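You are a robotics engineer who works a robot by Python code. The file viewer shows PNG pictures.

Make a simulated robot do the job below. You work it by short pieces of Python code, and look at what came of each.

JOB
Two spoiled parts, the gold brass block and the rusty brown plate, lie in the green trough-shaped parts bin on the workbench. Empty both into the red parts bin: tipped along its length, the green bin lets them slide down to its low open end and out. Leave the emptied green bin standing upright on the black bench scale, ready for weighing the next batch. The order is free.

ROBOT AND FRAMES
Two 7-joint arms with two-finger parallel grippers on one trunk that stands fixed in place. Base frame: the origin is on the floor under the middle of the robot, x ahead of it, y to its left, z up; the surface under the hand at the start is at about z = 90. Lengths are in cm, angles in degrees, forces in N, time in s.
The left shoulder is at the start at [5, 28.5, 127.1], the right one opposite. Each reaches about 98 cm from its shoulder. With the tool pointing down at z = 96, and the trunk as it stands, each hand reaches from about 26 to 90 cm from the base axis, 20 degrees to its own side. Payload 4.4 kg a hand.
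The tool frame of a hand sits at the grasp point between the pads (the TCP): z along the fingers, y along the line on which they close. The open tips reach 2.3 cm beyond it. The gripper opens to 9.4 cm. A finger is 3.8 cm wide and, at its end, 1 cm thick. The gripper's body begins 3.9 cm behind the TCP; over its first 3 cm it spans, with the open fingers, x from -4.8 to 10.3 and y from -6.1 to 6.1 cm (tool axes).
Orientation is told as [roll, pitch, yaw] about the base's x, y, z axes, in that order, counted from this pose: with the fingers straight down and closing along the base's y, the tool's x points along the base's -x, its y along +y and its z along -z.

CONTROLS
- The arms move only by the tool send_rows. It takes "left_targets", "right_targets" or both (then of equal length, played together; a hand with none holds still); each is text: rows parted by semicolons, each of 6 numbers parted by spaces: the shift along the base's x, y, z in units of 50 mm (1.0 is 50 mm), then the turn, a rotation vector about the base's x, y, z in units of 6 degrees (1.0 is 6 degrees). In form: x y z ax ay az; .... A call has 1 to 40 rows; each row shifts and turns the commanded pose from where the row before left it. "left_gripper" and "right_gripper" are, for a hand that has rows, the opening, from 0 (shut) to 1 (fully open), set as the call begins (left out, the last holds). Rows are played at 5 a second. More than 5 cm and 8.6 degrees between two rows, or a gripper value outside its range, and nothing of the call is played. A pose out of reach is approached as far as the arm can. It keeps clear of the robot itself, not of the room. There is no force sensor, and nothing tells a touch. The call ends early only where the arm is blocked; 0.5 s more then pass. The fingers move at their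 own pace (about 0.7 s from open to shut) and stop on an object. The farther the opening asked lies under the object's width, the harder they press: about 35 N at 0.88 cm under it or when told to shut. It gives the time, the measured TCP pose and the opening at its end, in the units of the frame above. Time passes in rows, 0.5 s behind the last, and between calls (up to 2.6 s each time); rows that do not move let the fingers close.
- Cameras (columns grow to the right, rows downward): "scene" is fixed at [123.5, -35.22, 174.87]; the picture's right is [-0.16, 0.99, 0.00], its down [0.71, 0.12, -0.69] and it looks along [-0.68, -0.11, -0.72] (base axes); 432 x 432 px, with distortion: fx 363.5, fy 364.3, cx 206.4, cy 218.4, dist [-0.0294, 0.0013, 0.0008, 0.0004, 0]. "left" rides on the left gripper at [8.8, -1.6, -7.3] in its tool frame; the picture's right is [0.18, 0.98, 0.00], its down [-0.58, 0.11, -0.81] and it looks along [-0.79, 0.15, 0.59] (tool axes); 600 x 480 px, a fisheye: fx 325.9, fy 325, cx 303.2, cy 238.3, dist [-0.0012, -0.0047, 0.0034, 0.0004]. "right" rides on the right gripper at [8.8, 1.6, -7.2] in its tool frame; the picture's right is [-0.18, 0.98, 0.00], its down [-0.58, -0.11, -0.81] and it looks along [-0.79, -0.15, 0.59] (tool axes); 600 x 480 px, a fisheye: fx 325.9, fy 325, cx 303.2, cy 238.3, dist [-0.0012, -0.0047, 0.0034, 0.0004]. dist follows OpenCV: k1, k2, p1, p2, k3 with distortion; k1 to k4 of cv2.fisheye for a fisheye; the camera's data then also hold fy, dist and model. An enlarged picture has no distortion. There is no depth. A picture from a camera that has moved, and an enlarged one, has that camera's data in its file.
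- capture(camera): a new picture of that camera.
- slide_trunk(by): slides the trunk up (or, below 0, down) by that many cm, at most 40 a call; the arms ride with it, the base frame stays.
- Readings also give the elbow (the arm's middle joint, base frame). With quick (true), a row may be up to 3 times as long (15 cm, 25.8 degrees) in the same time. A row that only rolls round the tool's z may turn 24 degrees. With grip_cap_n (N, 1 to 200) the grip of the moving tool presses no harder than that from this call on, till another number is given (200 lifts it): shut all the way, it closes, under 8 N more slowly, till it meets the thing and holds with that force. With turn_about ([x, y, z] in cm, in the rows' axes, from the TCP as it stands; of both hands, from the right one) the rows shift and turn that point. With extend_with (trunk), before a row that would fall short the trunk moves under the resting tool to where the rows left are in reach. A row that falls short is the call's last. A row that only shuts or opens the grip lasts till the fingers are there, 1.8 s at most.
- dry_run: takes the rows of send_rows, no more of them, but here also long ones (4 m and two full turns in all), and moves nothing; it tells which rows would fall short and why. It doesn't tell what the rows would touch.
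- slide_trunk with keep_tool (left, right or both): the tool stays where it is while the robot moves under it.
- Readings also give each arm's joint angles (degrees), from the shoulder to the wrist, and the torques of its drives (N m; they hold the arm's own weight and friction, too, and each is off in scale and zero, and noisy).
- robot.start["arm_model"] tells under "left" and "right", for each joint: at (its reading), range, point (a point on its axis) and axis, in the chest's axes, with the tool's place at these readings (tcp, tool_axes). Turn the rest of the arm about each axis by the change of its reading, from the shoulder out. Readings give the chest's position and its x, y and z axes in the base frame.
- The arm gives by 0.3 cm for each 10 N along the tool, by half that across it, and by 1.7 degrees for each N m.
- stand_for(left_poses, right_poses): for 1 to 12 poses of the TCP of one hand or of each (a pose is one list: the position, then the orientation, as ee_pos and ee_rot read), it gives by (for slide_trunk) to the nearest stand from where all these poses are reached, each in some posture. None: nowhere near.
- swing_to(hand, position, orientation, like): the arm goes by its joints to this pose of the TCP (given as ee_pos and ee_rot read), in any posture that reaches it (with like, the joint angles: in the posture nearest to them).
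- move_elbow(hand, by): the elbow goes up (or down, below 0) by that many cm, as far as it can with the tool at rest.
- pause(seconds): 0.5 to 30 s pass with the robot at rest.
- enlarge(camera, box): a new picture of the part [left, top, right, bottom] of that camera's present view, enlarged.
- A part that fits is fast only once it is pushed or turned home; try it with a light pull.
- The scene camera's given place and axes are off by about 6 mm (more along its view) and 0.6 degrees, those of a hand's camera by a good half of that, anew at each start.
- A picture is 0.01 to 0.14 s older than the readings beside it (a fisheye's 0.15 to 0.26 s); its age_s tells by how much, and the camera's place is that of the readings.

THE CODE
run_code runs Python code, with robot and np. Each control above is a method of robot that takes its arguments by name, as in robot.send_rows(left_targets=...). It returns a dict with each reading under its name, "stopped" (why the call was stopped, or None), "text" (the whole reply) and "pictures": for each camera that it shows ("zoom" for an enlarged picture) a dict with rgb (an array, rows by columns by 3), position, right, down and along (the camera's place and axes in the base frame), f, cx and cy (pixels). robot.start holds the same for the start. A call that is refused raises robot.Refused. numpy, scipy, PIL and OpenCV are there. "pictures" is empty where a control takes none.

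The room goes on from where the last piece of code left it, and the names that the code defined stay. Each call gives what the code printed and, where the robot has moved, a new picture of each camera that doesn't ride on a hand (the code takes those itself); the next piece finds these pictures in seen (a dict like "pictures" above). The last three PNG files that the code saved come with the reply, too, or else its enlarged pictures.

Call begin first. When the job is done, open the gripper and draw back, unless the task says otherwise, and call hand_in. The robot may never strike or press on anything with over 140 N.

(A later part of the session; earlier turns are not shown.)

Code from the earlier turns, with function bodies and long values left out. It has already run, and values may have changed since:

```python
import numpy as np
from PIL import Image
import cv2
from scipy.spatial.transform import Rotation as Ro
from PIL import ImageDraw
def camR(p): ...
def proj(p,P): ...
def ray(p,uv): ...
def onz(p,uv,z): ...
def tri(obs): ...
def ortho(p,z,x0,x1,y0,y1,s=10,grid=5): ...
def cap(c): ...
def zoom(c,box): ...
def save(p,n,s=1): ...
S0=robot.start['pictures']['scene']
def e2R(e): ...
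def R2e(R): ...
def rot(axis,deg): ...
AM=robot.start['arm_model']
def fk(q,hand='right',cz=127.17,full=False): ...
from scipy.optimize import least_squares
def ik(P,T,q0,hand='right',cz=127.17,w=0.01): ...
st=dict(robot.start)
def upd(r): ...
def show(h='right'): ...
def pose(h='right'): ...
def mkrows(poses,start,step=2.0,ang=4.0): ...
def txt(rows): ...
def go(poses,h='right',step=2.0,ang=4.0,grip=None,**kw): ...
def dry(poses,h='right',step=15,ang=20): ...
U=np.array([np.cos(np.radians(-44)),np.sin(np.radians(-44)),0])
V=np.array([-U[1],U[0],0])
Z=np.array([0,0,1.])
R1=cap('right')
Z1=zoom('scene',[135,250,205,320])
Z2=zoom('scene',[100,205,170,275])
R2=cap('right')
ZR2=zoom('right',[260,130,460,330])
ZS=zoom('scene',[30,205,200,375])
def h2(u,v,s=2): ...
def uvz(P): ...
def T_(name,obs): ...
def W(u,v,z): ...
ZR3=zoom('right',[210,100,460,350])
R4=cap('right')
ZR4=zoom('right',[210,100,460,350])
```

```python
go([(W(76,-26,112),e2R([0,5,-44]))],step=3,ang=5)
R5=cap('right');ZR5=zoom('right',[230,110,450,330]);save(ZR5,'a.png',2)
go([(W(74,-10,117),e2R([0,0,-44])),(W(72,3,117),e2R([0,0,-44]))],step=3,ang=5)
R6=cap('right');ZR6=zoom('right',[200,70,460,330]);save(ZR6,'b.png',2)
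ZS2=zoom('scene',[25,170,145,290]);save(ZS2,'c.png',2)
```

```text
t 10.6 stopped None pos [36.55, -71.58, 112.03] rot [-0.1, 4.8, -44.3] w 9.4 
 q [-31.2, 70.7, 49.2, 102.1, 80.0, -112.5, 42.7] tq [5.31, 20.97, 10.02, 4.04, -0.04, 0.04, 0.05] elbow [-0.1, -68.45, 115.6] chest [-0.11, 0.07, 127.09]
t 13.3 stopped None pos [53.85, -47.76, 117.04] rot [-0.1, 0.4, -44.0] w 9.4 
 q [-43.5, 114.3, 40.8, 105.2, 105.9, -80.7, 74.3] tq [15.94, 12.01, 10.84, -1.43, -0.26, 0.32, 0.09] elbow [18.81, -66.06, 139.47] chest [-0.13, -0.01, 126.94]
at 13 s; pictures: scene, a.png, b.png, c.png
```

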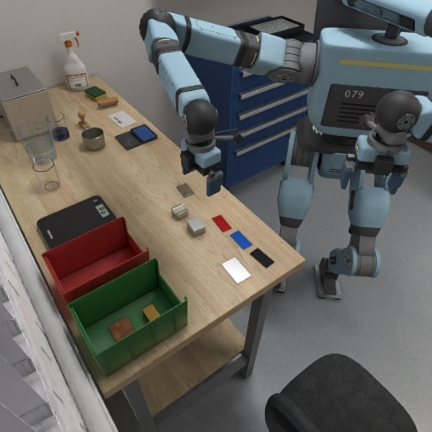

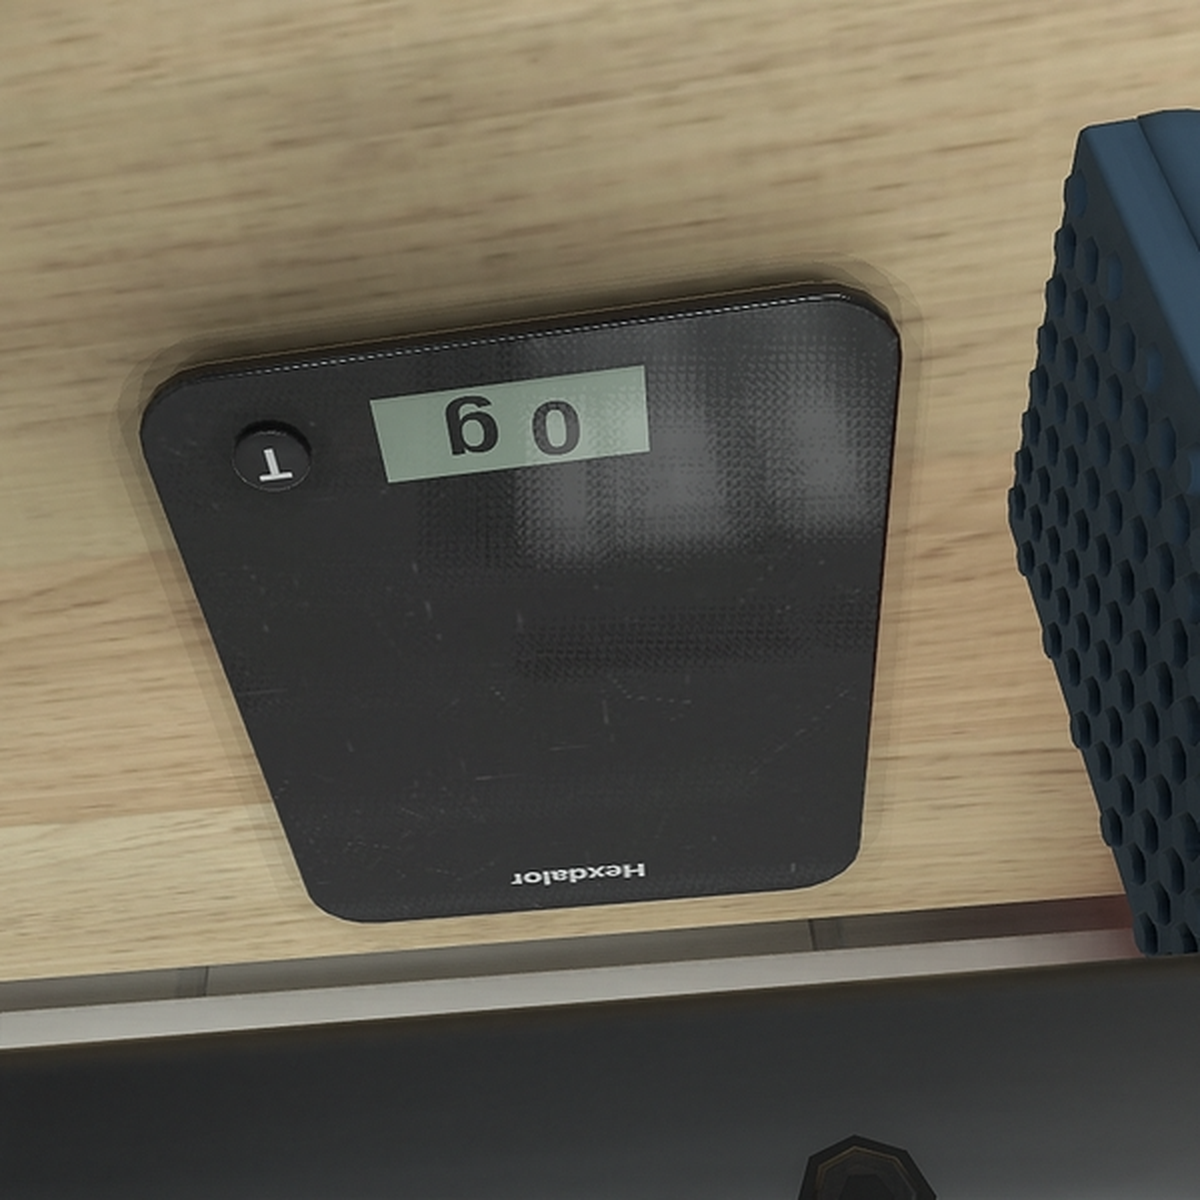

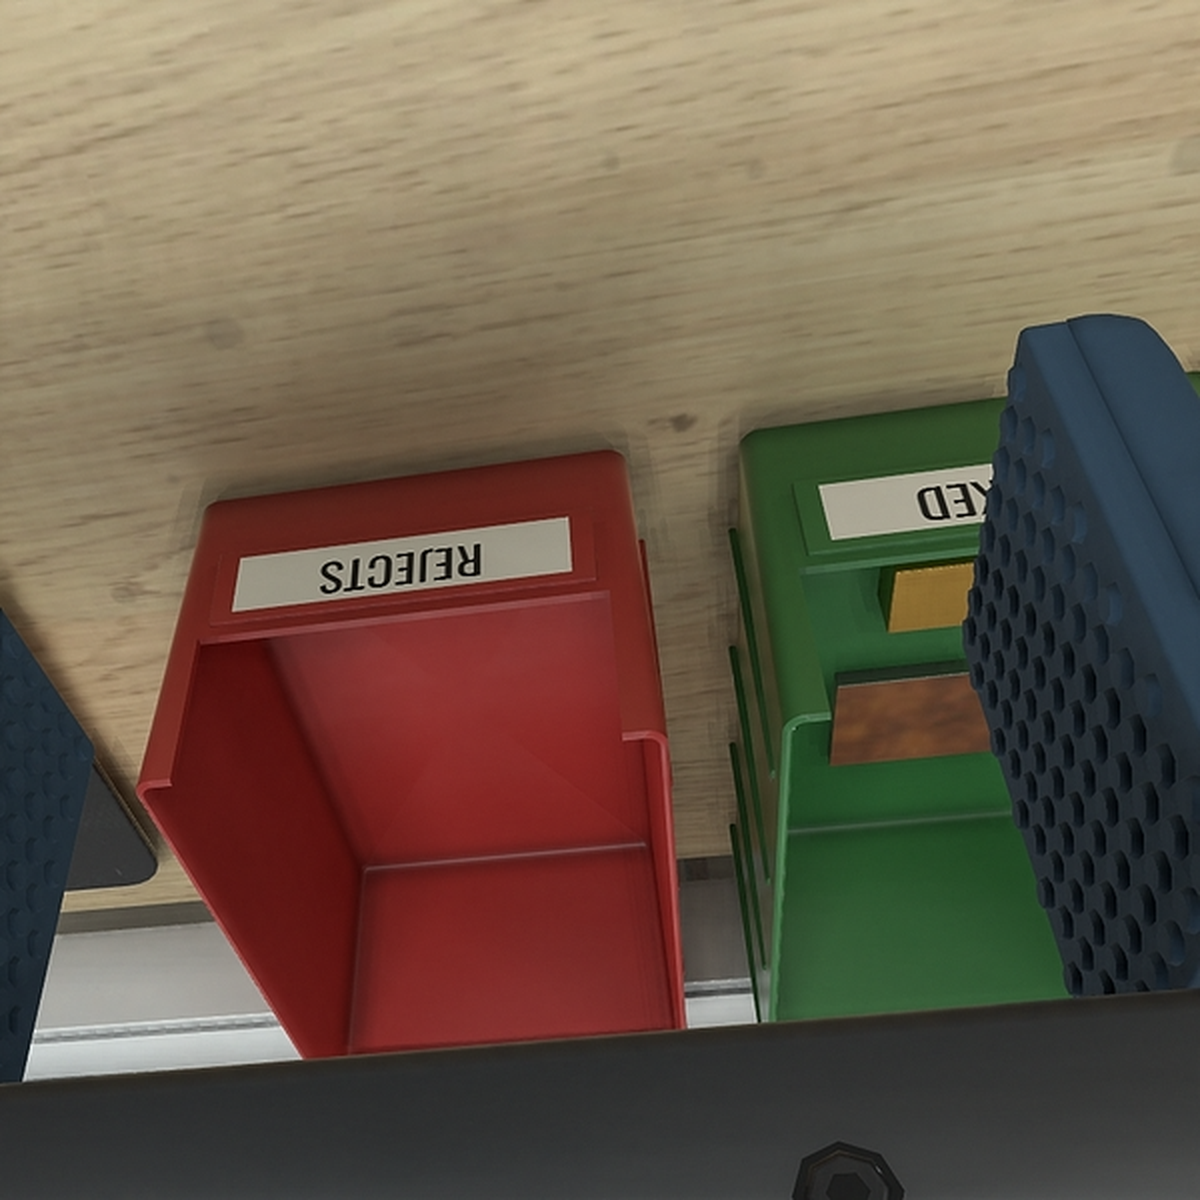

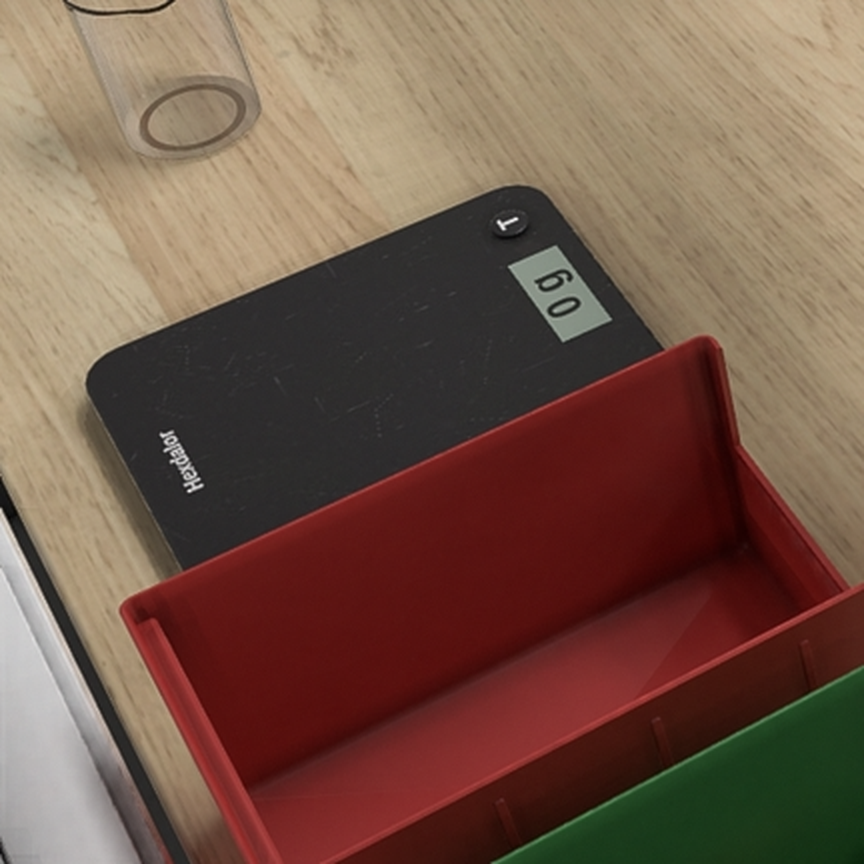

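```python
OBS={
'g_retR':[(ZR2,h2(189,411)),(ZS,h2(651,281)),(Z1,h2(281,124)),(ZR6,h2(831,716))],
'g_lipR':[(ZR2,h2(223,315)),(ZS,h2(660,347)),(Z1,h2(299,292)),(ZR6,h2(803,569))],
'g_lab1':[(ZR2,h2(275,281)),(ZR6,h2(832,539))],
'g_lab2':[(ZR2,h2(283,247)),(ZR6,h2(818,485))],
'brassBR':[(ZR2,h2(463,556)),(ZS,h2(573,526)),(ZR6,h2(889,632))],
'brassFR':[(ZR2,h2(451,441)),(ZS,h2(623,498)),(ZR6,h2(895,571))],
'plateBR':[(ZR2,h2(444,843)),(ZS,h2(403,615)),(ZR6,h2(831,766))],
'plateFR':[(ZR2,h2(426,682)),(ZS,h2(492,563)),(ZR6,h2(837,686))],
'knot':[(ZR2,h2(132,216)),(ZR3,h2(921,202)),(ZR6,h2(682,422))],
'spot':[(ZR3,h2(409,65)),(ZR6,h2(222,332)),(Z2,h2(627,458))],
'r_retR':[(ZR3,h2(312,427)),(ZR6,h2(171,783)),(Z2,h2(306,163)),(ZS2,h2(720,347))],
'r_lipR':[(ZR3,h2(349,358)),(ZR6,h2(199,642)),(Z2,h2(339,334)),(ZS2,h2(739,446))],
'r_retL':[(ZR3,h2(926,349)),(ZR6,h2(623,736)),(Z2,h2(580,517))],
'r_lipL':[(ZR3,h2(869,291)),(ZR6,h2(609,595))],
'r_lab1':[(ZR3,h2(389,332)),(ZR6,h2(231,612))],
'r_lab2':[(ZR3,h2(817,276)),(ZR6,h2(572,572))],
'r_inBR':[(ZR3,h2(470,912)),(ZR6,h2(365,869))],
'r_inBL':[(ZR3,h2(845,882)),(ZR6,h2(646,845))],
'd1':[(ZR4,h2(519,282)),(ZR5,h2(370,401)),(ZS2,h2(556,246))],
'd2':[(ZR4,h2(784,246)),(ZR5,h2(644,365)),(ZS2,h2(612,320))],
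'd3':[(ZR4,h2(788,352)),(ZR5,h2(650,451)),(ZS2,h2(563,342))],
'd4':[(ZR4,h2(531,385)),(ZR5,h2(388,483)),(ZS2,h2(508,265))],
'T':[(ZR4,h2(423,368)),(ZR5,h2(275,476)),(ZS2,h2(501,225))],
'H':[(ZR3,h2(36,874)),(ZR5,h2(643,870)),(ZS2,h2(197,490))],
}
def isscene(p): return abs(p['position'][2]-174.87)<0.01
def corr(p,x):
    q=dict(p);x=x[6:12] if isscene(p) else x[0:6]
    R=camR(p);R2=Ro.from_rotvec(np.radians(x[:3])).as_matrix()@R
    q['right'],q['down'],q['along']=R2;q['position']=np.array(p['position'])+x[3:6]@R
    return q
def ba():
    names=list(OBS);X0=np.array([tri(OBS[n])[0] for n in names])
    def f(x):
        r=[x[:3]/0.35,x[3:6]/0.35,x[6:9]/0.6,x[9:12]/0.7];X=x[12:].reshape(-1,3)
        for n,P in zip(names,X):
            for p,uv in OBS[n]:
                q=corr(p,x);r.append((proj(q,P)[0]-uv)/p['f']/(0.0025 if not isscene(p) else 0.001))
        return np.concatenate(r)
    s=least_squares(f,np.r_[np.zeros(12),X0.ravel()])
    print('cal',np.round(s.x[:12],2),'rms',np.sqrt(np.mean(s.fun**2)))
    for n,P in zip(names,s.x[12:].reshape(-1,3)): print(n,uvz(P))
    return s.x[:12],dict(zip(names,s.x[12:].reshape(-1,3)))
CAL,PT=ba()
```

```text
cal [-0.12  0.4   0.15 -0.01 -0.04  0.43  0.03  0.14  0.28  0.65 -0.47 -0.37] rms 0.41904266842107657
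g_retR [ 89.83   9.25 102.7 ]
g_lipR [89.98  9.3  97.12]
g_lab1 [89.66 10.3  96.34]
g_lab2 [89.67 10.29 93.95]
brassBR [97.92 13.18 92.64]
brassFR [95.05 13.21 92.54]
plateBR [106.93  11.76  91.4 ]
plateFR [102.02  11.82  91.31]
knot [89.57  6.53 90.12]
spot [83.93 -6.93 89.98]
r_retR [ 89.66  -8.81 102.6 ]
r_lipR [89.82 -8.81 96.93]
r_retL [ 89.86   3.82 102.57]
r_lipL [90.04  3.78 97.  ]
r_lab1 [89.51 -7.81 96.18]
r_lab2 [89.73  2.74 96.16]
r_inBR [112.69  -9.75  90.36]
r_inBL [112.45   3.75  90.72]
d1 [ 89.28 -29.52  91.7 ]
d2 [ 89.35 -23.48  91.76]
d3 [ 91.76 -23.52  91.77]
d4 [ 91.67 -29.57  91.77]
T [ 90.85 -32.07  91.95]
H [108.08 -24.88  91.78]
at 13 s; pictures: none, as the robot has not moved
```

```python
def C(p): return corr(p,CAL)
def orth(p,z,u0,u1,v0,v1,s=20,grid=2):
    p=C(p)
    us=u1-(np.arange(int((u1-u0)*s)))/s;vs=v1-np.arange(int((v1-v0)*s))/s
    A,B=np.meshgrid(us,vs,indexing='ij')
    P=A.ravel()[:,None]*U+B.ravel()[:,None]*V+z*Z
    uv=proj(p,P).reshape(A.shape+(2,)).astype(np.float32)
    I=Image.fromarray(cv2.remap(p['rgb'],uv[...,0],uv[...,1],cv2.INTER_CUBIC));d=ImageDraw.Draw(I)
    for x in range(int(np.ceil(u0/grid)*grid),int(u1)+1,grid):
        d.text((2,(u1-x)*s-5),str(x),fill=(255,255,0))
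        for y in range(int(np.ceil(v0/grid)*grid),int(v1)+1,grid):
            d.ellipse([(v1-y)*s-1,(u1-x)*s-1,(v1-y)*s+1,(u1-x)*s+1],fill=(0,255,255))
    for y in range(int(np.ceil(v0/grid)*grid),int(v1)+1,grid): d.text(((v1-y)*s-8,2),str(y),fill=(255,255,0))
    return I
orth(ZS,102.6,86,118,-14,26,25).save('a.png')
orth(ZR5,91.75,84,118,-40,-12,25).save('b.png')
for n,p,uv,z in [('g rim R',ZR2,(131,440),102.65),('g rim R',ZR2,(240,990),102.65),('g rim R',ZR6,(785,735),102.65),('g rim R',ZR6,(773,1020),102.65),('g rim L',ZR2,(1015,720),102.65),('g rim L',ZR2,(1004,930),102.65),
  ('rib1',ZR6,(733,529),90.1),('rib2',ZR6,(733,648),90.1),('rib3',ZR6,(733,745),90.1),('rib4',ZR6,(733,826),90.1),('bench back',ZR5,(600,936),90.05),('bench back',ZR6,(700,857),90.05),('bench back',ZR6,(130,906),90.05)]:
    print(n,uvz(onz(C(p),h2(*uv),z)))
ZS3=zoom('scene',[0,130,200,330]);save(ZS3,'c.png',2)
```

```text
g rim R [ 90.21   8.15 102.65]
g rim R [102.12   7.95 102.65]
g rim R [ 90.47   8.13 102.65]
g rim R [107.21   7.93 102.65]
g rim L [ 97.52  22.62 102.65]
g rim L [102.16  22.59 102.65]
rib1 [94.45  8.17 90.1 ]
rib2 [100.53   8.06  90.1 ]
rib3 [106.55   7.96  90.1 ]
rib4 [112.55   7.85  90.1 ]
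bench back [114.25 -26.61  90.05]
bench back [114.94   6.26  90.05]
bench back [114.42 -22.49  90.05]
at 13 s; pictures: a.png, b.png, c.png
```

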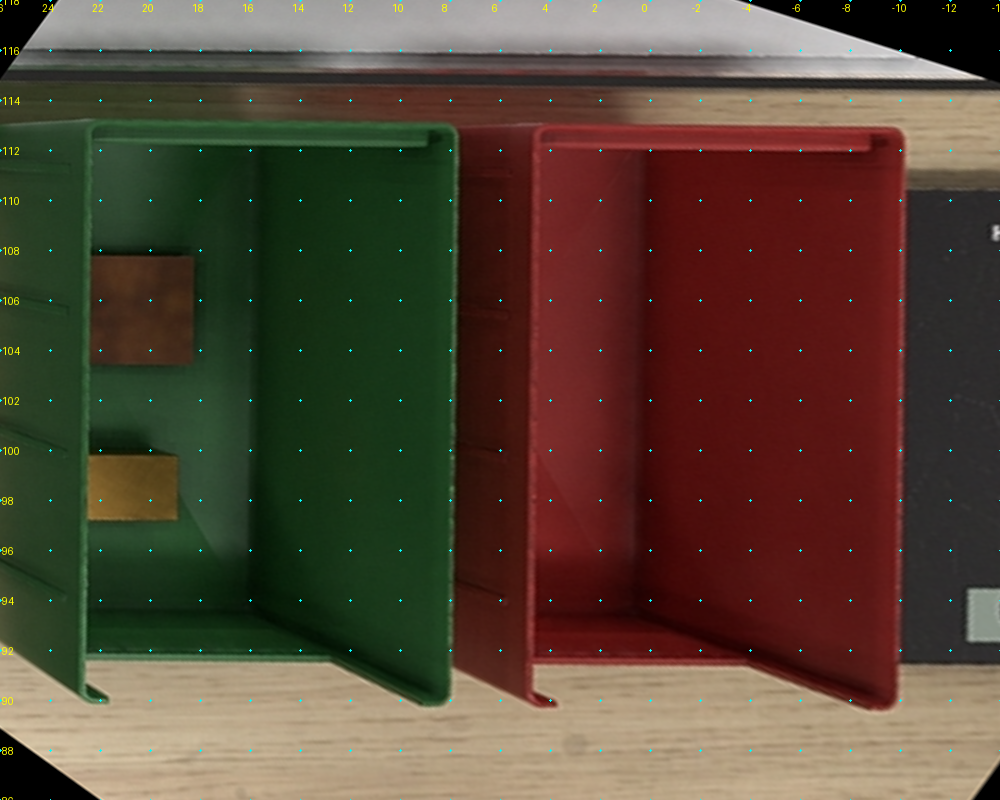

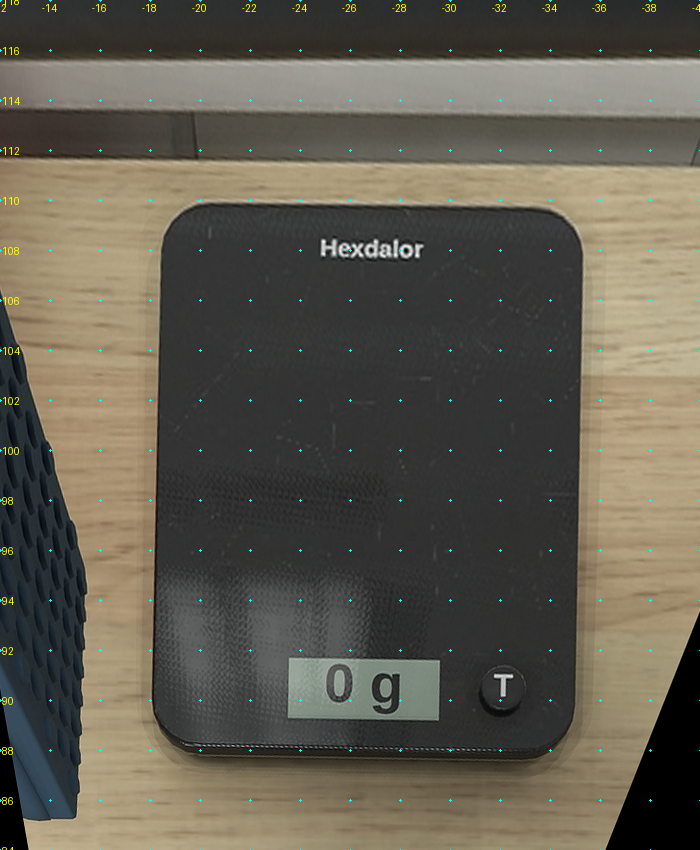

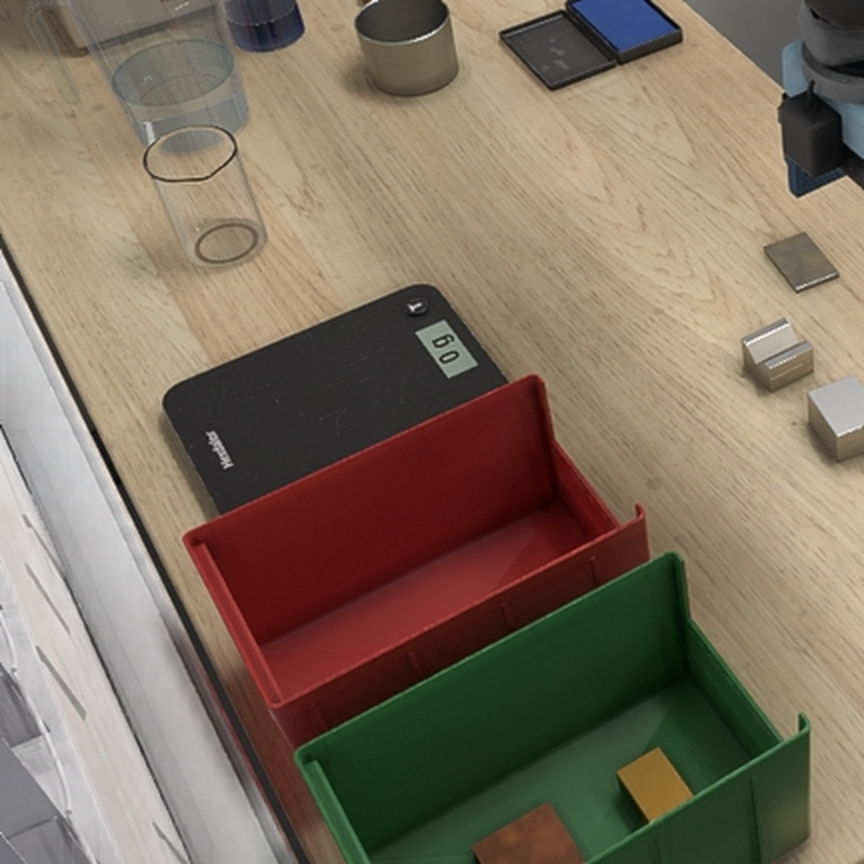

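```python
U0,V0=U.copy(),V.copy()
gw=101.5*U0+8.02*V0
YAW=-44.8
U=np.array([np.cos(np.radians(YAW)),np.sin(np.radians(YAW)),0]);V=np.array([-U[1],U[0],0])
print('green right wall',uvz(gw),'shoulder',uvz([5,-28.5,127]))
for n in ['g_retR','r_retR','r_retL','r_inBR','r_inBL','T']: print(n,uvz(PT[n]))
print('scale centre',uvz(99*U0-26.7*V0),'red centre',uvz(101.4*U0-2.7*V0),'ribs',[uvz(u*U0+8*V0)[0] for u in (94.2,99.9,105.5,111.1)])
TG=e2R([0,0,YAW+180])
go([(W(72,3,119),e2R([0,0,45])),(W(75,3,119),TG)],step=3,ang=8)
ZH=zoom('scene',[140,70,290,220]);save(ZH,'a.png',2)
```

```text
green right wall [101.38   9.44   0.  ] shoulder [ 23.63 -16.7  127.  ]
g_retR [ 89.69  10.5  102.7 ]
r_retR [ 89.78  -7.56 102.6 ]
r_retL [ 89.79   5.07 102.57]
r_inBR [112.81  -8.17  90.36]
r_inBL [112.38   5.32  90.72]
T [ 91.29 -30.8   91.95]
scale centre [ 99.36 -25.32   0.  ] red centre [101.43  -1.28   0.  ] ribs [np.float64(94.08), np.float64(99.78), np.float64(105.38), np.float64(110.98)]
t 18.4 stopped None pos [55.53, -50.8, 118.89] rot [0.0, -0.4, 135.6] w 9.4 
 q [-49.4, 112.0, 50.2, 99.9, 104.1, -86.4, -109.2] tq [16.0, 11.71, 11.15, -0.25, -0.25, 0.26, 0.14] elbow [18.52, -66.88, 137.36] chest [0.07, -0.05, 127.23]
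at 18 s; pictures: scene, a.png
```

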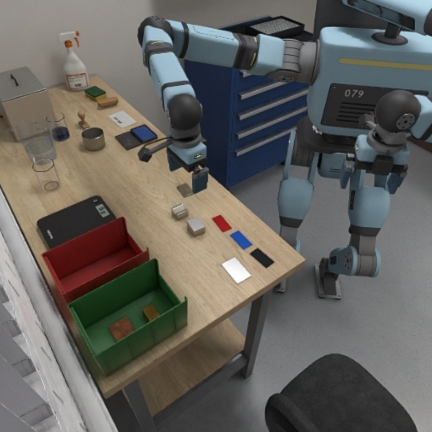

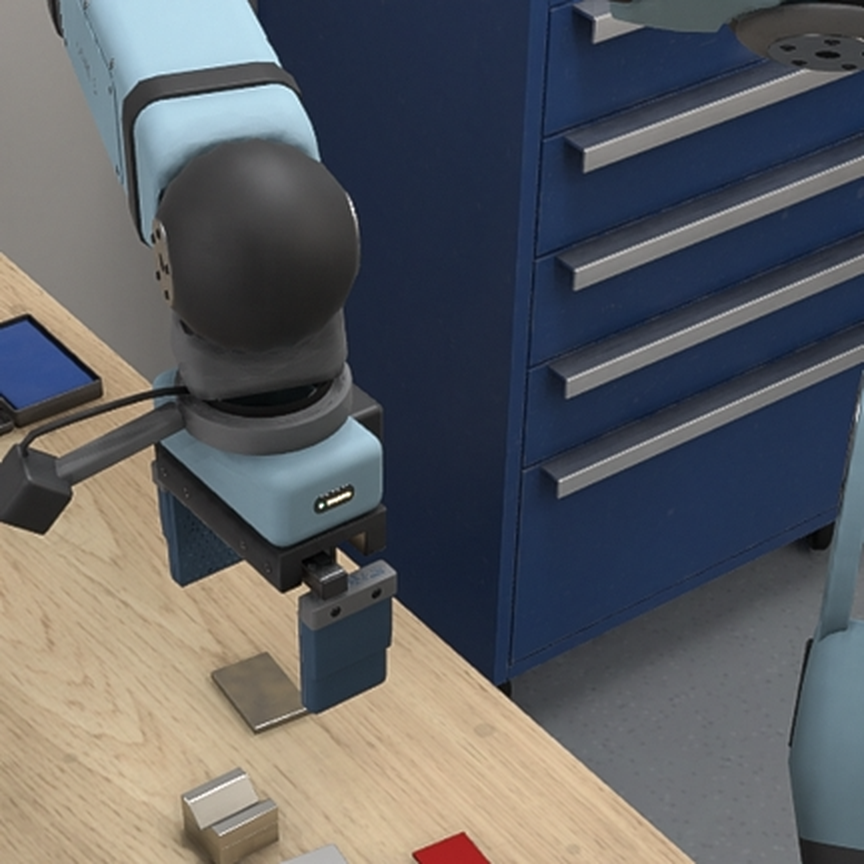

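```python
G=np.array([7.35,-7.3,9.4])   # TCP in bin frame (origin front-bottom-centre)
LIP=np.array([0,0,7.0])
B0=np.c_[U,V,Z]
TinB=B0.T@TG
def binR(th,yaw=0): return rot(Z,yaw)@rot(V,-th)@B0
def tool_from_bin(O,Rb): return O+Rb@G,Rb@TinB
def pour_lip(th):
    c,s=np.cos(np.radians(th)),np.sin(np.radians(th))
    u=np.interp(th,[0,20,45,60,75,88,180],[86,86,89.5,93.5,98.7,104.3,104.3])
    z=np.interp(th,[0,20,45,60,75,90,100,110,115,125,135,145],[112.5,112.2,110.5,109,107.3,105.6,105.8,106.6,107.3,110,113,116.5])
    return W(u,-1.25,z)
def pour(th,dz=0):
    Rb=binR(th);return tool_from_bin(pour_lip(th)+dz*Z-Rb@LIP,Rb)
PG=tool_from_bin(W(89.6,16.75,90.0),B0);print(uvz(PG[0]))
seq=[(PG[0]+12*Z,TG),PG,(PG[0]+15.5*Z-3.6*U,TG)]+[pour(t) for t in (0,20,45,60,75,88,100,110,125,135)]
dry(seq)
for t in (0,45,88,110,125,135):
    P,T=pour(t);print(t,uvz(P),'wrist',uvz(P-16.2*T[:,2]))
```

```text
[96.95  9.45 99.4 ]
right hand would fall short: row 3, 4 (row 3: joint 1, 2 at its end (1 is at the shoulder); short by 12.1 cm and 0.0 degrees; another posture of the arm reaches the last pose; with extend_with the robot looks for a place from which the rows are in reach)
0 [ 93.35  -8.55 114.9 ] wrist [ 93.35  -8.55 131.1 ]
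45 [ 93.    -8.55 117.39] wrist [ 81.55  -8.55 128.85]
88 [102.16  -8.55 113.26] wrist [ 85.97  -8.55 113.82]
110 [ 99.53  -8.55 112.69] wrist [ 84.31  -8.55 107.15]
125 [ 98.12  -8.55 114.64] wrist [ 84.85  -8.55 105.35]
135 [ 97.41  -8.55 116.5 ] wrist [ 85.95  -8.55 105.05]
at 18 s; pictures: scene
```

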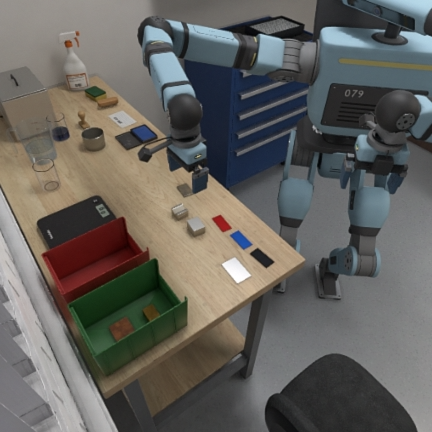

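```python
rng=np.random.default_rng(0);rg=np.array(AM['right']['range'])
def sols(P,T,n=40,cz=127.17):
    out=[]
    for i in range(n):
        q,e=ik(P,T,rng.uniform(rg[:,0],rg[:,1]),cz=cz,w=0.001)
        if e<0.1: out.append(q)
    out.sort(key=lambda q:(q[0]>0,q[2]))
    for q in out: print(np.round(q).astype(int),'elbow',uvz(fk(q,cz=cz,full=True)[2][3]))
print('grasp');sols(*PG,n=30)
print('pour');sols(*pour(125),n=30)
```

```text
grasp
[  98   37 -145   39  -44   67   33] elbow [ 65.02  -9.88 130.1 ]
[  98   37 -145   39  -44   67   33] elbow [ 65.02  -9.88 130.1 ]
[  63   36  -32   39   45  -96 -146] elbow [ 62.92 -11.53 113.11]
[  61   33  -20   39   33  -98 -150] elbow [ 62.06  -9.8  111.55]
[  61   32  -18   39 -148   98   30] elbow [ 61.97  -9.58 111.43]
[  60   31  -13   39   26  -99 -152] elbow [ 61.55  -8.69 110.86]
[  60   29   -8   39 -158  100   27] elbow [ 61.22  -7.88 110.5 ]
[  60   29   -7   39 -160  100   26] elbow [ 61.11  -7.64 110.4 ]
[ 68  10  54  39 134  95   5] elbow [ 57.32   4.23 113.2 ]
[ 71   8  63  39 124  93   3] elbow [ 57.1    5.57 114.85]
[ 75   7  74  39 113  89   1] elbow [ 57.02   6.79 117.09]
[ 89   8 115  39  71  74   1] elbow [ 58.29   7.06 125.78]
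[ 91   9 121  39  63  72   2] elbow [ 58.72   6.47 127.13]
[ 97  13 140  39  42  66   6] elbow [ 60.11   3.98 130.31]
[ 98  15 145  39  37  65   8] elbow [ 60.47   3.22 130.9 ]
pour
[  89   72 -121   80  -44  -82  -42] elbow [ 61.87 -34.14 125.86]
[  83   72 -113   80  134   81  136] elbow [ 61.55 -34.7  124.74]
[  82   73 -111   80  -47  -80  -44] elbow [ 61.44 -34.88 124.39]
[ 73  73 -99  80 131  78 134] elbow [ 60.95 -35.56 122.72]
[ 72  73 -98  80 131  78 134] elbow [ 60.94 -35.57 122.7 ]
[ 62  73 -84  80 -53 -75 -48] elbow [ 60.33 -36.21 120.77]
[ 58  73 -79  80 126  74 131] elbow [ 60.1  -36.38 120.03]
[ 52  73 -72  80 124  73 130] elbow [ 59.75 -36.61 118.97]
[ 50  73 -68  80 124  72 129] elbow [ 59.57 -36.7  118.43]
[ 17  52  -7  80  98  48 119] elbow [ 53.58 -33.43 102.85]
[  27   17   34   80 -162  -14  -23] elbow [ 47.13 -12.63  92.54]
[ 29  15  38  80   2  14 170] elbow [ 46.91 -10.5   92.7 ]
[ 29  15  38  80   2  14 170] elbow [ 46.91 -10.5   92.7 ]
[ 31  12  42  80 162 -14   6] elbow [46.72 -8.01 93.12]
[ 31  12  42  80 162 -14   6] elbow [46.72 -8.01 93.12]
[  32   11   43   80  -24   15 -170] elbow [46.68 -7.23 93.3 ]
[ 48   0  66  80 101 -32  43] elbow [47.42  4.55 99.77]
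[ 57  -3  77  80  90 -41  45] elbow [ 48.54   8.32 104.34]
[  67   -4   92   80 -102   52 -137] elbow [ 50.53  11.28 111.  ]
[ 71  -4  97  80  74 -56  42] elbow [ 51.32  11.81 113.45]
[ 72  -4  98  80  73 -57  41] elbow [ 51.48  11.88 113.9 ]
[ 86   1 117  80  58 -71  34] elbow [ 55.06  11.01 123.63]
[103  14 142  80  35 -87  19] elbow [ 60.01   3.06 134.54]
[105  17 145  80  31 -89  16] elbow [ 60.66   1.31 135.71]
at 18 s; pictures: none, as the robot has not moved
```

```python
print('cabinet foot',onz(C(S0),(229,189),0))
qc=np.array(st['right_joint angles'])
Pq=W(72,-5,126)
for q0 in ([70,70,-70,100,100,-80,-115],[40,70,-40,100,100,-80,-115],[90,70,-90,100,100,-80,-115]):
    q,e=ik(Pq,TG,np.array(q0,float),w=0.05);print(np.round(q),e)
    for s in np.linspace(0,1,6):
        P,T,pts=fk(qc+(q-qc)*s,full=True);print('   ',uvz(P),np.round(T[:,2],2),'elbow',np.round(pts[3]))
```

```text
cabinet foot [-73.77831736 -51.37981108   0.        ]
[  85.   81.  -62.  107.   96. -112. -108.] 0.0019872033448486465
    [ 75.14   3.04 119.08] [-0.    0.01 -1.  ] elbow [ 19. -67. 137.]
    [ 76.94  -6.36 123.04] [ 0.01 -0.04 -1.  ] elbow [ 11. -69. 138.]
    [ 76.53 -12.26 123.41] [ 0.01 -0.01 -1.  ] elbow [  6. -70. 134.]
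    [ 75.3  -13.06 122.37] [ 0.01  0.06 -1.  ] elbow [  6. -70. 130.]
    [ 73.83  -9.73 122.74] [-0.    0.07 -1.  ] elbow [  9. -70. 127.]
    [ 72.  -5. 126.] [ 0.  0. -1.] elbow [ 14. -70. 127.]
[  78.   80.  -54.  107.   95. -113. -108.] 0.015596946109101334
    [ 75.14   3.04 119.08] [-0.    0.01 -1.  ] elbow [ 19. -67. 137.]
    [ 76.88  -6.12 122.99] [ 0.01 -0.04 -1.  ] elbow [ 12. -69. 138.]
    [ 76.5  -11.94 123.51] [ 0.01 -0.01 -1.  ] elbow [  7. -70. 134.]
    [ 75.3  -12.92 122.6 ] [ 0.    0.05 -1.  ] elbow [  6. -70. 129.]
    [ 73.85  -9.81 122.92] [-0.    0.07 -1.  ] elbow [  9. -70. 126.]
    [ 72.    -5.   125.99] [ 0.  0. -1.] elbow [ 14. -70. 126.]
[ 103.   81.  -83.  107.   98. -108. -108.] 0.0016957810801420652
    [ 75.14   3.04 119.08] [-0.    0.01 -1.  ] elbow [ 19. -67. 137.]
    [ 77.1   -7.1  123.12] [ 0.01 -0.04 -1.  ] elbow [ 11. -69. 138.]
    [ 76.59 -13.17 123.  ] [ 0.02  0.01 -1.  ] elbow [  6. -70. 134.]
    [ 75.26 -13.33 121.55] [ 0.01  0.08 -1.  ] elbow [  5. -70. 130.]
    [ 73.74  -9.35 122.14] [-0.   0.1 -1. ] elbow [  9. -70. 127.]
    [ 72.  -5. 126.] [ 0.  0. -1.] elbow [ 13. -70. 129.]
at 18 s; pictures: none, as the robot has not moved
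```

```python
Pq=W(78,0,120)
q,e=ik(Pq,TG,np.array([85,70,-75,95,95,-100,-115.]),w=0.05);print(np.round(q),e)
r=upd(robot.swing_to(hand='right',position=list(map(float,Pq)),orientation=[0,0,YAW+180],like=list(map(float,q))));show()
dry(seq)
```

```text
[  87.   74.  -74.   97.   91. -103. -112.] 0.0003461767211952593
t 24.5 stopped None pos [55.32, -55.03, 120.04] rot [0.2, 0.0, 135.1] w 9.4 
 q [82.1, 73.1, -68.1, 96.5, 89.2, -104.7, -112.3] tq [16.26, 2.15, 11.04, 2.05, -0.26, 0.18, 0.15] elbow [19.14, -68.13, 126.25] chest [0.01, 0.05, 127.46]
every row is in reach
at 24 s; pictures: scene
```

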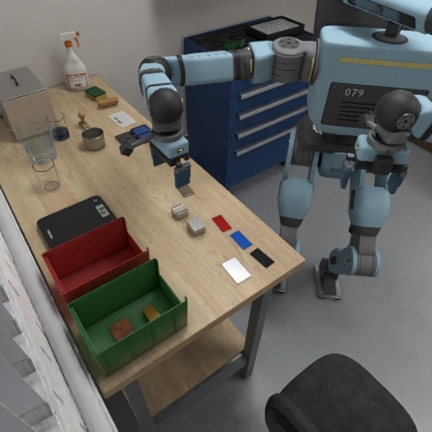

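```python
def el(): print('   elbow uvz',uvz(st['right_elbow']),'tcp',uvz(st['right_ee_pos']))
go([pour(0,6)],step=3,ang=6);el()
for ts in ([20,45],[60,75,88],[100,110],[125]):
    r=go([pour(t,6) for t in ts],step=3,ang=6);el()
    if r['stopped'] or st['right_elbow'][2]<104: break
```

```text
t 26.1 stopped None pos [60.32, -71.7, 120.89] rot [-0.3, 0.0, 135.2] w 9.4 
 q [85.2, 69.0, -67.9, 66.3, 81.4, -105.1, -139.2] tq [17.87, 1.6, 9.89, 3.66, -0.28, 0.32, 0.13] elbow [21.73, -67.0, 126.82] chest [-0.08, 0.02, 127.39]
   elbow uvz [ 62.63 -32.23 126.82] tcp [ 93.32  -8.37 120.89]
t 28.2 stopped None pos [59.91, -71.58, 123.48] rot [-0.2, 45.1, 135.0] w 9.4 
 q [80.0, 81.5, -68.5, 93.8, 51.8, -76.3, -122.4] tq [13.25, 3.43, 11.37, 2.4, -0.81, 0.71, 0.11] elbow [12.85, -69.86, 126.59] chest [-0.13, 0.03, 127.39]
   elbow uvz [ 58.34 -40.52 126.59] tcp [ 92.95  -8.58 123.48]
t 30.4 stopped None pos [66.46, -78.2, 119.07] rot [12.0, 88.0, 147.2] w 9.4 
 q [67.5, 77.6, -73.2, 84.5, -6.2, -51.3, -84.7] tq [15.59, 9.26, 11.82, 2.61, -0.93, 0.05, 0.03] elbow [15.54, -68.97, 123.91] chest [-0.08, 0.02, 127.39]
   elbow uvz [ 59.63 -37.99 123.91] tcp [102.26  -8.66 119.07]
t 31.5 stopped None pos [64.47, -76.13, 118.78] rot [-179.6, 70.4, -44.5] w 9.4 
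 q [63.7, 77.5, -77.4, 86.1, -35.9, -62.1, -61.9] tq [14.61, 9.44, 11.71, 1.96, -0.98, -0.31, 0.12] elbow [14.9, -68.93, 122.95] chest [0.14, -0.08, 127.31]
   elbow uvz [ 59.14 -38.41 122.95] tcp [ 99.39  -8.59 118.78]
t 32.5 stopped None pos [63.73, -75.19, 120.61] rot [-179.6, 54.6, -44.5] w 9.4 
 q [62.0, 75.9, -77.6, 83.3, -52.0, -70.9, -53.4] tq [15.65, 10.52, 11.32, 1.85, -0.82, -0.17, 0.13] elbow [15.99, -68.77, 122.12] chest [0.15, -0.07, 127.31]
   elbow uvz [ 59.8  -37.53 122.12] tcp [ 98.2   -8.45 120.61]
at 32 s; pictures: scene
```

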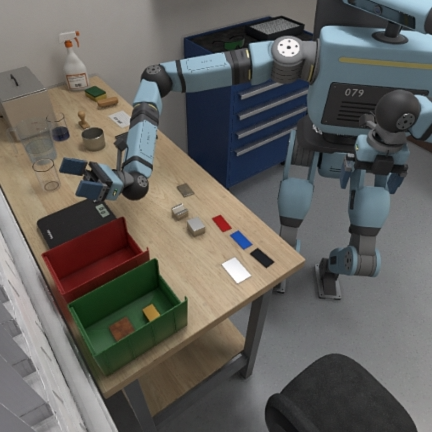

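```python
R7=cap('right');save(R7,'a.png',1.5)
go([pour(t,6) for t in (110,88,60,45,20,0)],step=3,ang=6)
go([(PG[0]+12*Z,TG)],step=2.5,grip=0.32);el()
R8=cap('right');save(R8,'b.png',1.5)
ZR8=zoom('right',[200,60,460,320]);save(ZR8,'c.png',2)
```

```text
t 37.8 stopped None pos [60.22, -71.87, 120.92] rot [-0.1, -0.3, 135.3] w 9.4 
 q [83.2, 68.7, -65.3, 66.2, 80.3, -105.9, -139.6] tq [18.98, 2.61, 9.57, 3.77, -0.28, 0.3, 0.14] elbow [21.93, -66.96, 126.55] chest [0.01, 0.01, 127.78]
t 40.1 stopped None pos [75.25, -61.66, 111.32] rot [-0.2, 0.2, 135.3] w 2.96 
 q [81.9, 45.3, -67.7, 43.6, 73.9, -96.8, -139.1] tq [26.15, 0.74, 7.56, 4.53, -0.31, 0.3, 0.02] elbow [35.67, -57.06, 123.3] chest [-0.07, -0.12, 126.63]
   elbow uvz [ 65.52 -15.35 123.3 ] tcp [ 96.84   9.27 111.32]
at 40 s; pictures: scene, a.png, b.png, c.png
```

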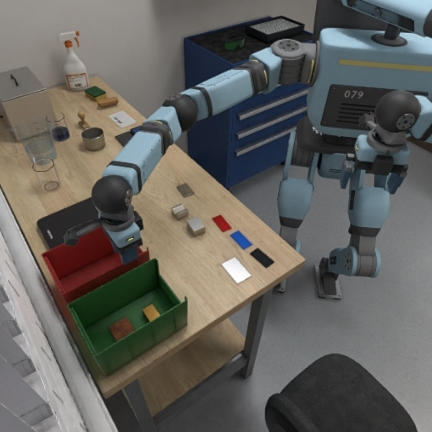

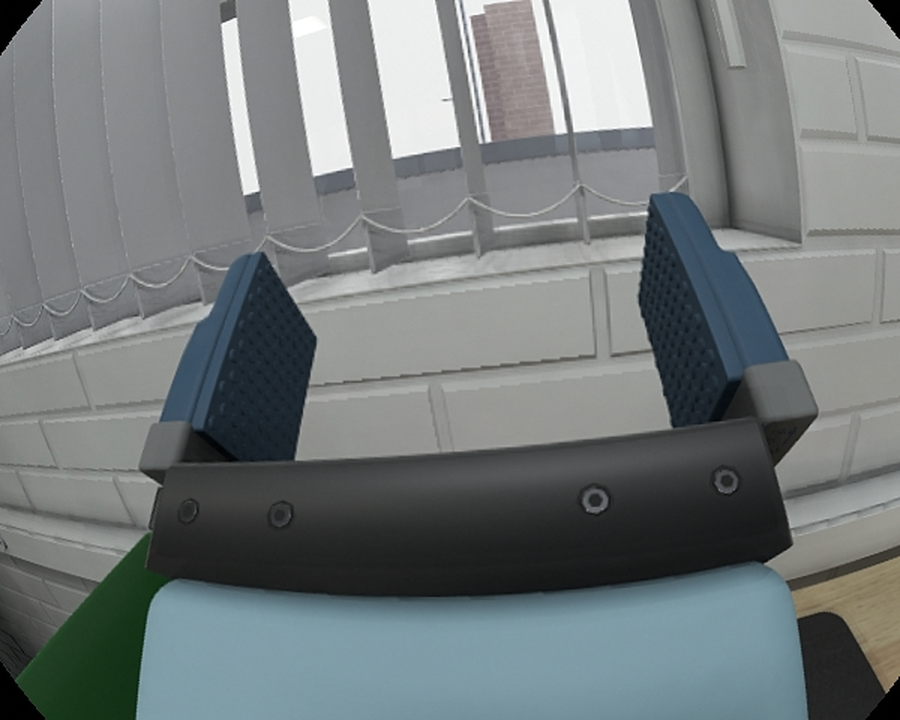

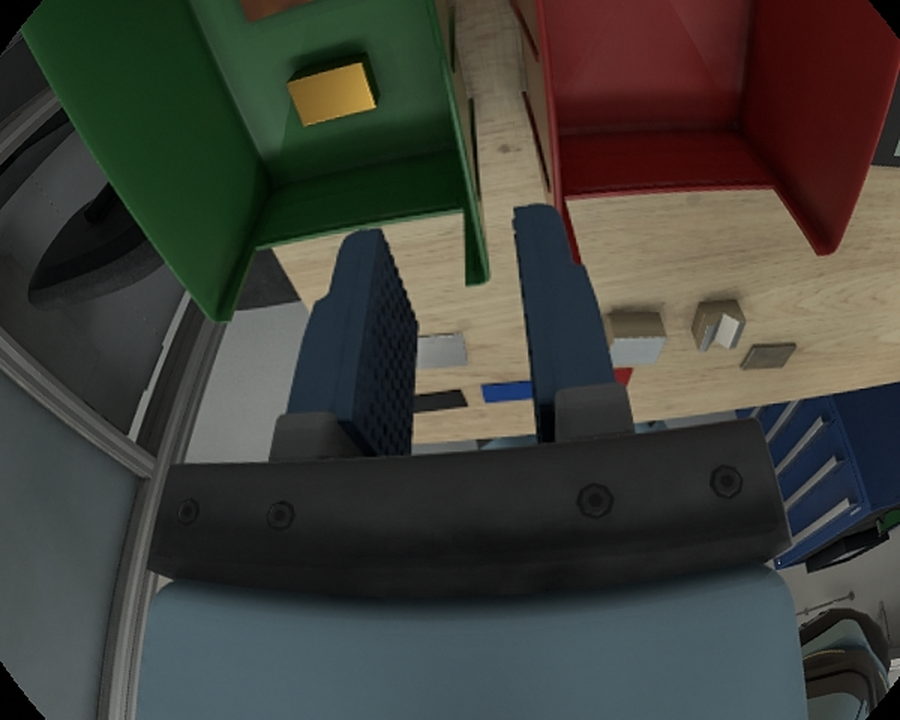

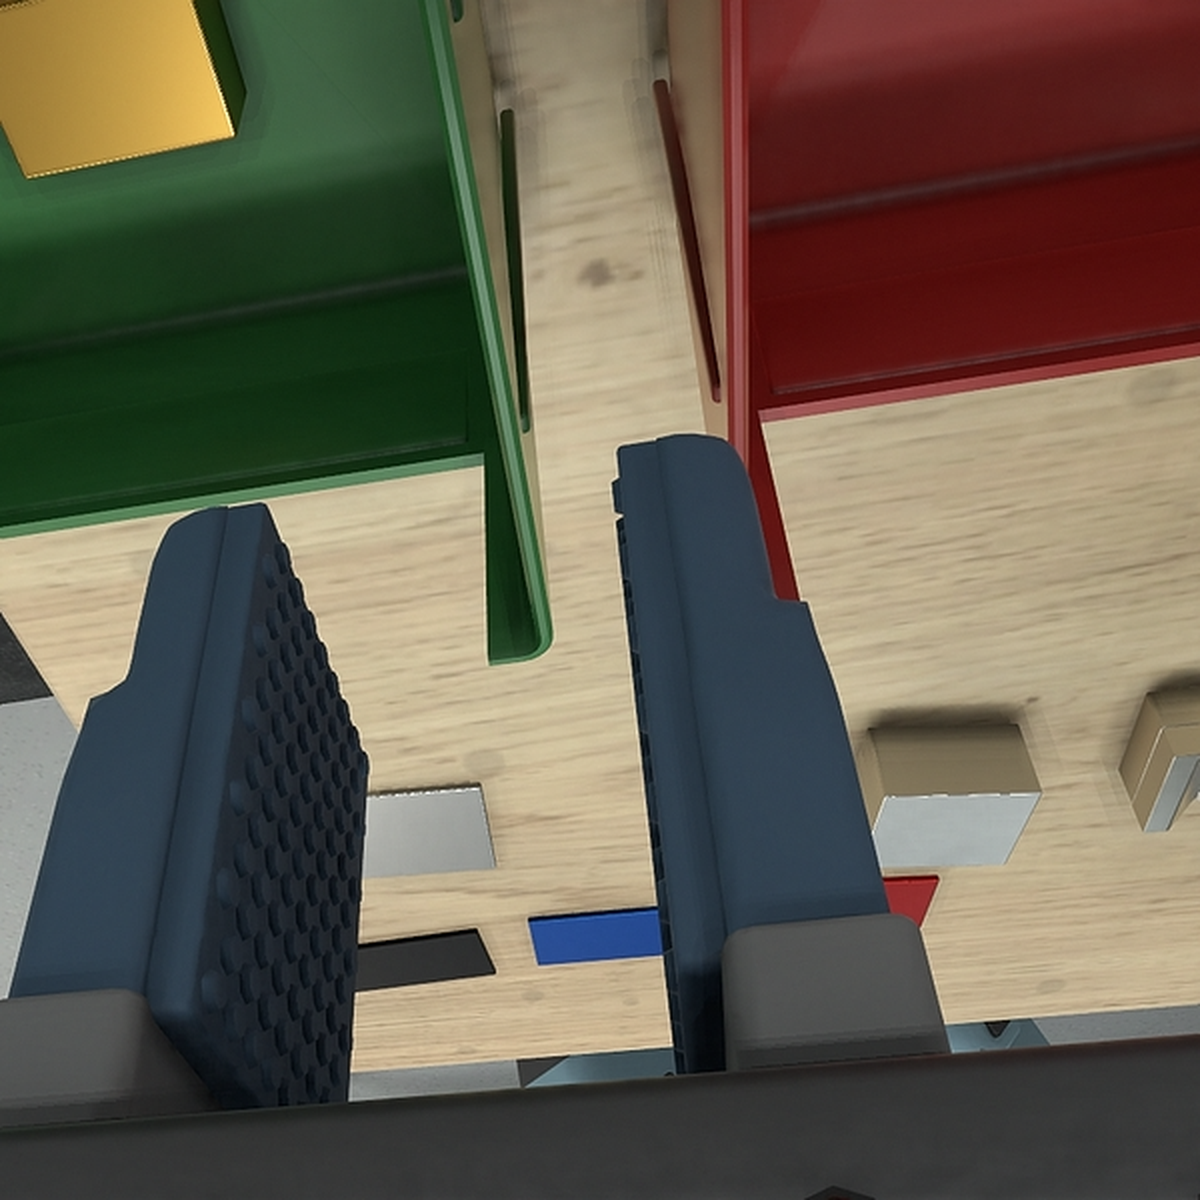

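```python
OBS['g_retR'].append((ZR8,h2(490,660)))
OBS['g_lipR'].append((ZR8,h2(485,458)))
OBS['knot'].append((ZR8,h2(597,271)))
OBS['brassFR'].append((ZR8,h2(235,136)))
OBS['r_lipL'].append((ZR8,h2(762,415)))
CAL,PT=ba()
for uv in [(430,2),(470,260),(510,480),(544,630)]: print('g rim',uvz(onz(C(ZR8),h2(*uv),102.65)))
for uv in [(734,2),(738,250),(739,430)]: print('r rim',uvz(onz(C(ZR8),h2(*uv),102.65)))
print('rib1 bottom',uvz(onz(C(ZR8),h2(507,111),90.1)),'rib1 top',uvz(onz(C(ZR8),h2(525,430),100.6)))
```

```text
cal [-0.11  0.26  0.06 -0.1  -0.07  0.4   0.02  0.1   0.31  0.6  -0.44 -0.38] rms 0.4314575291844691
g_retR [ 89.68  10.48 102.66]
g_lipR [89.82 10.54 97.08]
g_lab1 [89.47 11.56 96.36]
g_lab2 [89.48 11.56 93.97]
brassBR [97.7  14.58 92.66]
brassFR [94.84 14.59 92.57]
plateBR [106.73  13.29  91.41]
plateFR [101.82  13.27  91.32]
knot [89.44  7.84 90.12]
spot [83.99 -5.73 89.97]
r_retR [ 89.76  -7.57 102.57]
r_lipR [89.91 -7.55 96.9 ]
r_retL [ 89.78   5.08 102.55]
r_lipL [89.88  5.04 97.13]
r_lab1 [89.59 -6.55 96.15]
r_lab2 [89.66  4.01 96.14]
r_inBR [112.84  -8.15  90.3 ]
r_inBL [112.43   5.37  90.68]
d1 [ 89.65 -28.27  91.69]
d2 [ 89.65 -22.22  91.75]
d3 [ 92.05 -22.22  91.76]
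d4 [ 92.05 -28.28  91.75]
T [ 91.27 -30.79  91.93]
H [108.39 -23.33  91.77]
g rim [ 99.85   9.42 102.65]
g rim [ 96.87   9.51 102.65]
g rim [ 93.38   9.53 102.65]
g rim [ 90.22   9.43 102.65]
r rim [ 99.23   6.11 102.65]
r rim [ 96.38   6.09 102.65]
r rim [ 93.65   6.11 102.65]
rib1 bottom [93.28  9.42 90.1 ] rib1 top [ 92.78   9.34 100.6 ]
at 40 s; pictures: none, as the robot has not moved
```

```python
T_('rib1 top',[(C(ZR8),h2(525,430)),(C(ZR6),h2(772,775))])
T_('rib1 bot',[(C(ZR8),h2(507,111)),(C(ZR6),h2(733,529))])
T_('rib2 top',[(C(ZR8),h2(458,22)),(C(ZR6),h2(768,882))])
go([(W(96.6,9.48,106),TG)],step=1.5,grip=0.19);el()
ZR9=zoom('right',[220,40,460,280]);save(ZR9,'a.png',1.6)
ZS4=zoom('scene',[80,190,190,300]);save(ZS4,'b.png',2)
```

```text
rib1 top [ 72.85 -59.28 101.58] uvz [ 93.46   9.27 101.58] [0.0, 0.0]
rib1 bot [ 73.05 -59.28  90.87] uvz [93.6   9.41 90.87] [0.03, 0.03]
rib2 top [ 76.92 -63.35 101.59] uvz [ 99.22   9.25 101.59] [0.02, 0.02]
t 41.4 stopped None pos [75.4, -61.27, 106.02] rot [0.2, -0.1, 135.3] w 1.77 
 q [76.6, 44.2, -66.6, 42.3, 73.2, -92.4, -139.5] tq [27.09, 3.76, 7.46, 5.04, -0.21, 0.24, 0.13] elbow [35.56, -56.57, 121.21] chest [-0.15, -0.02, 127.81]
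   elbow uvz [ 65.09 -15.08 121.21] tcp [ 96.67   9.65 106.02]
at 41 s; pictures: scene, a.png, b.png
```

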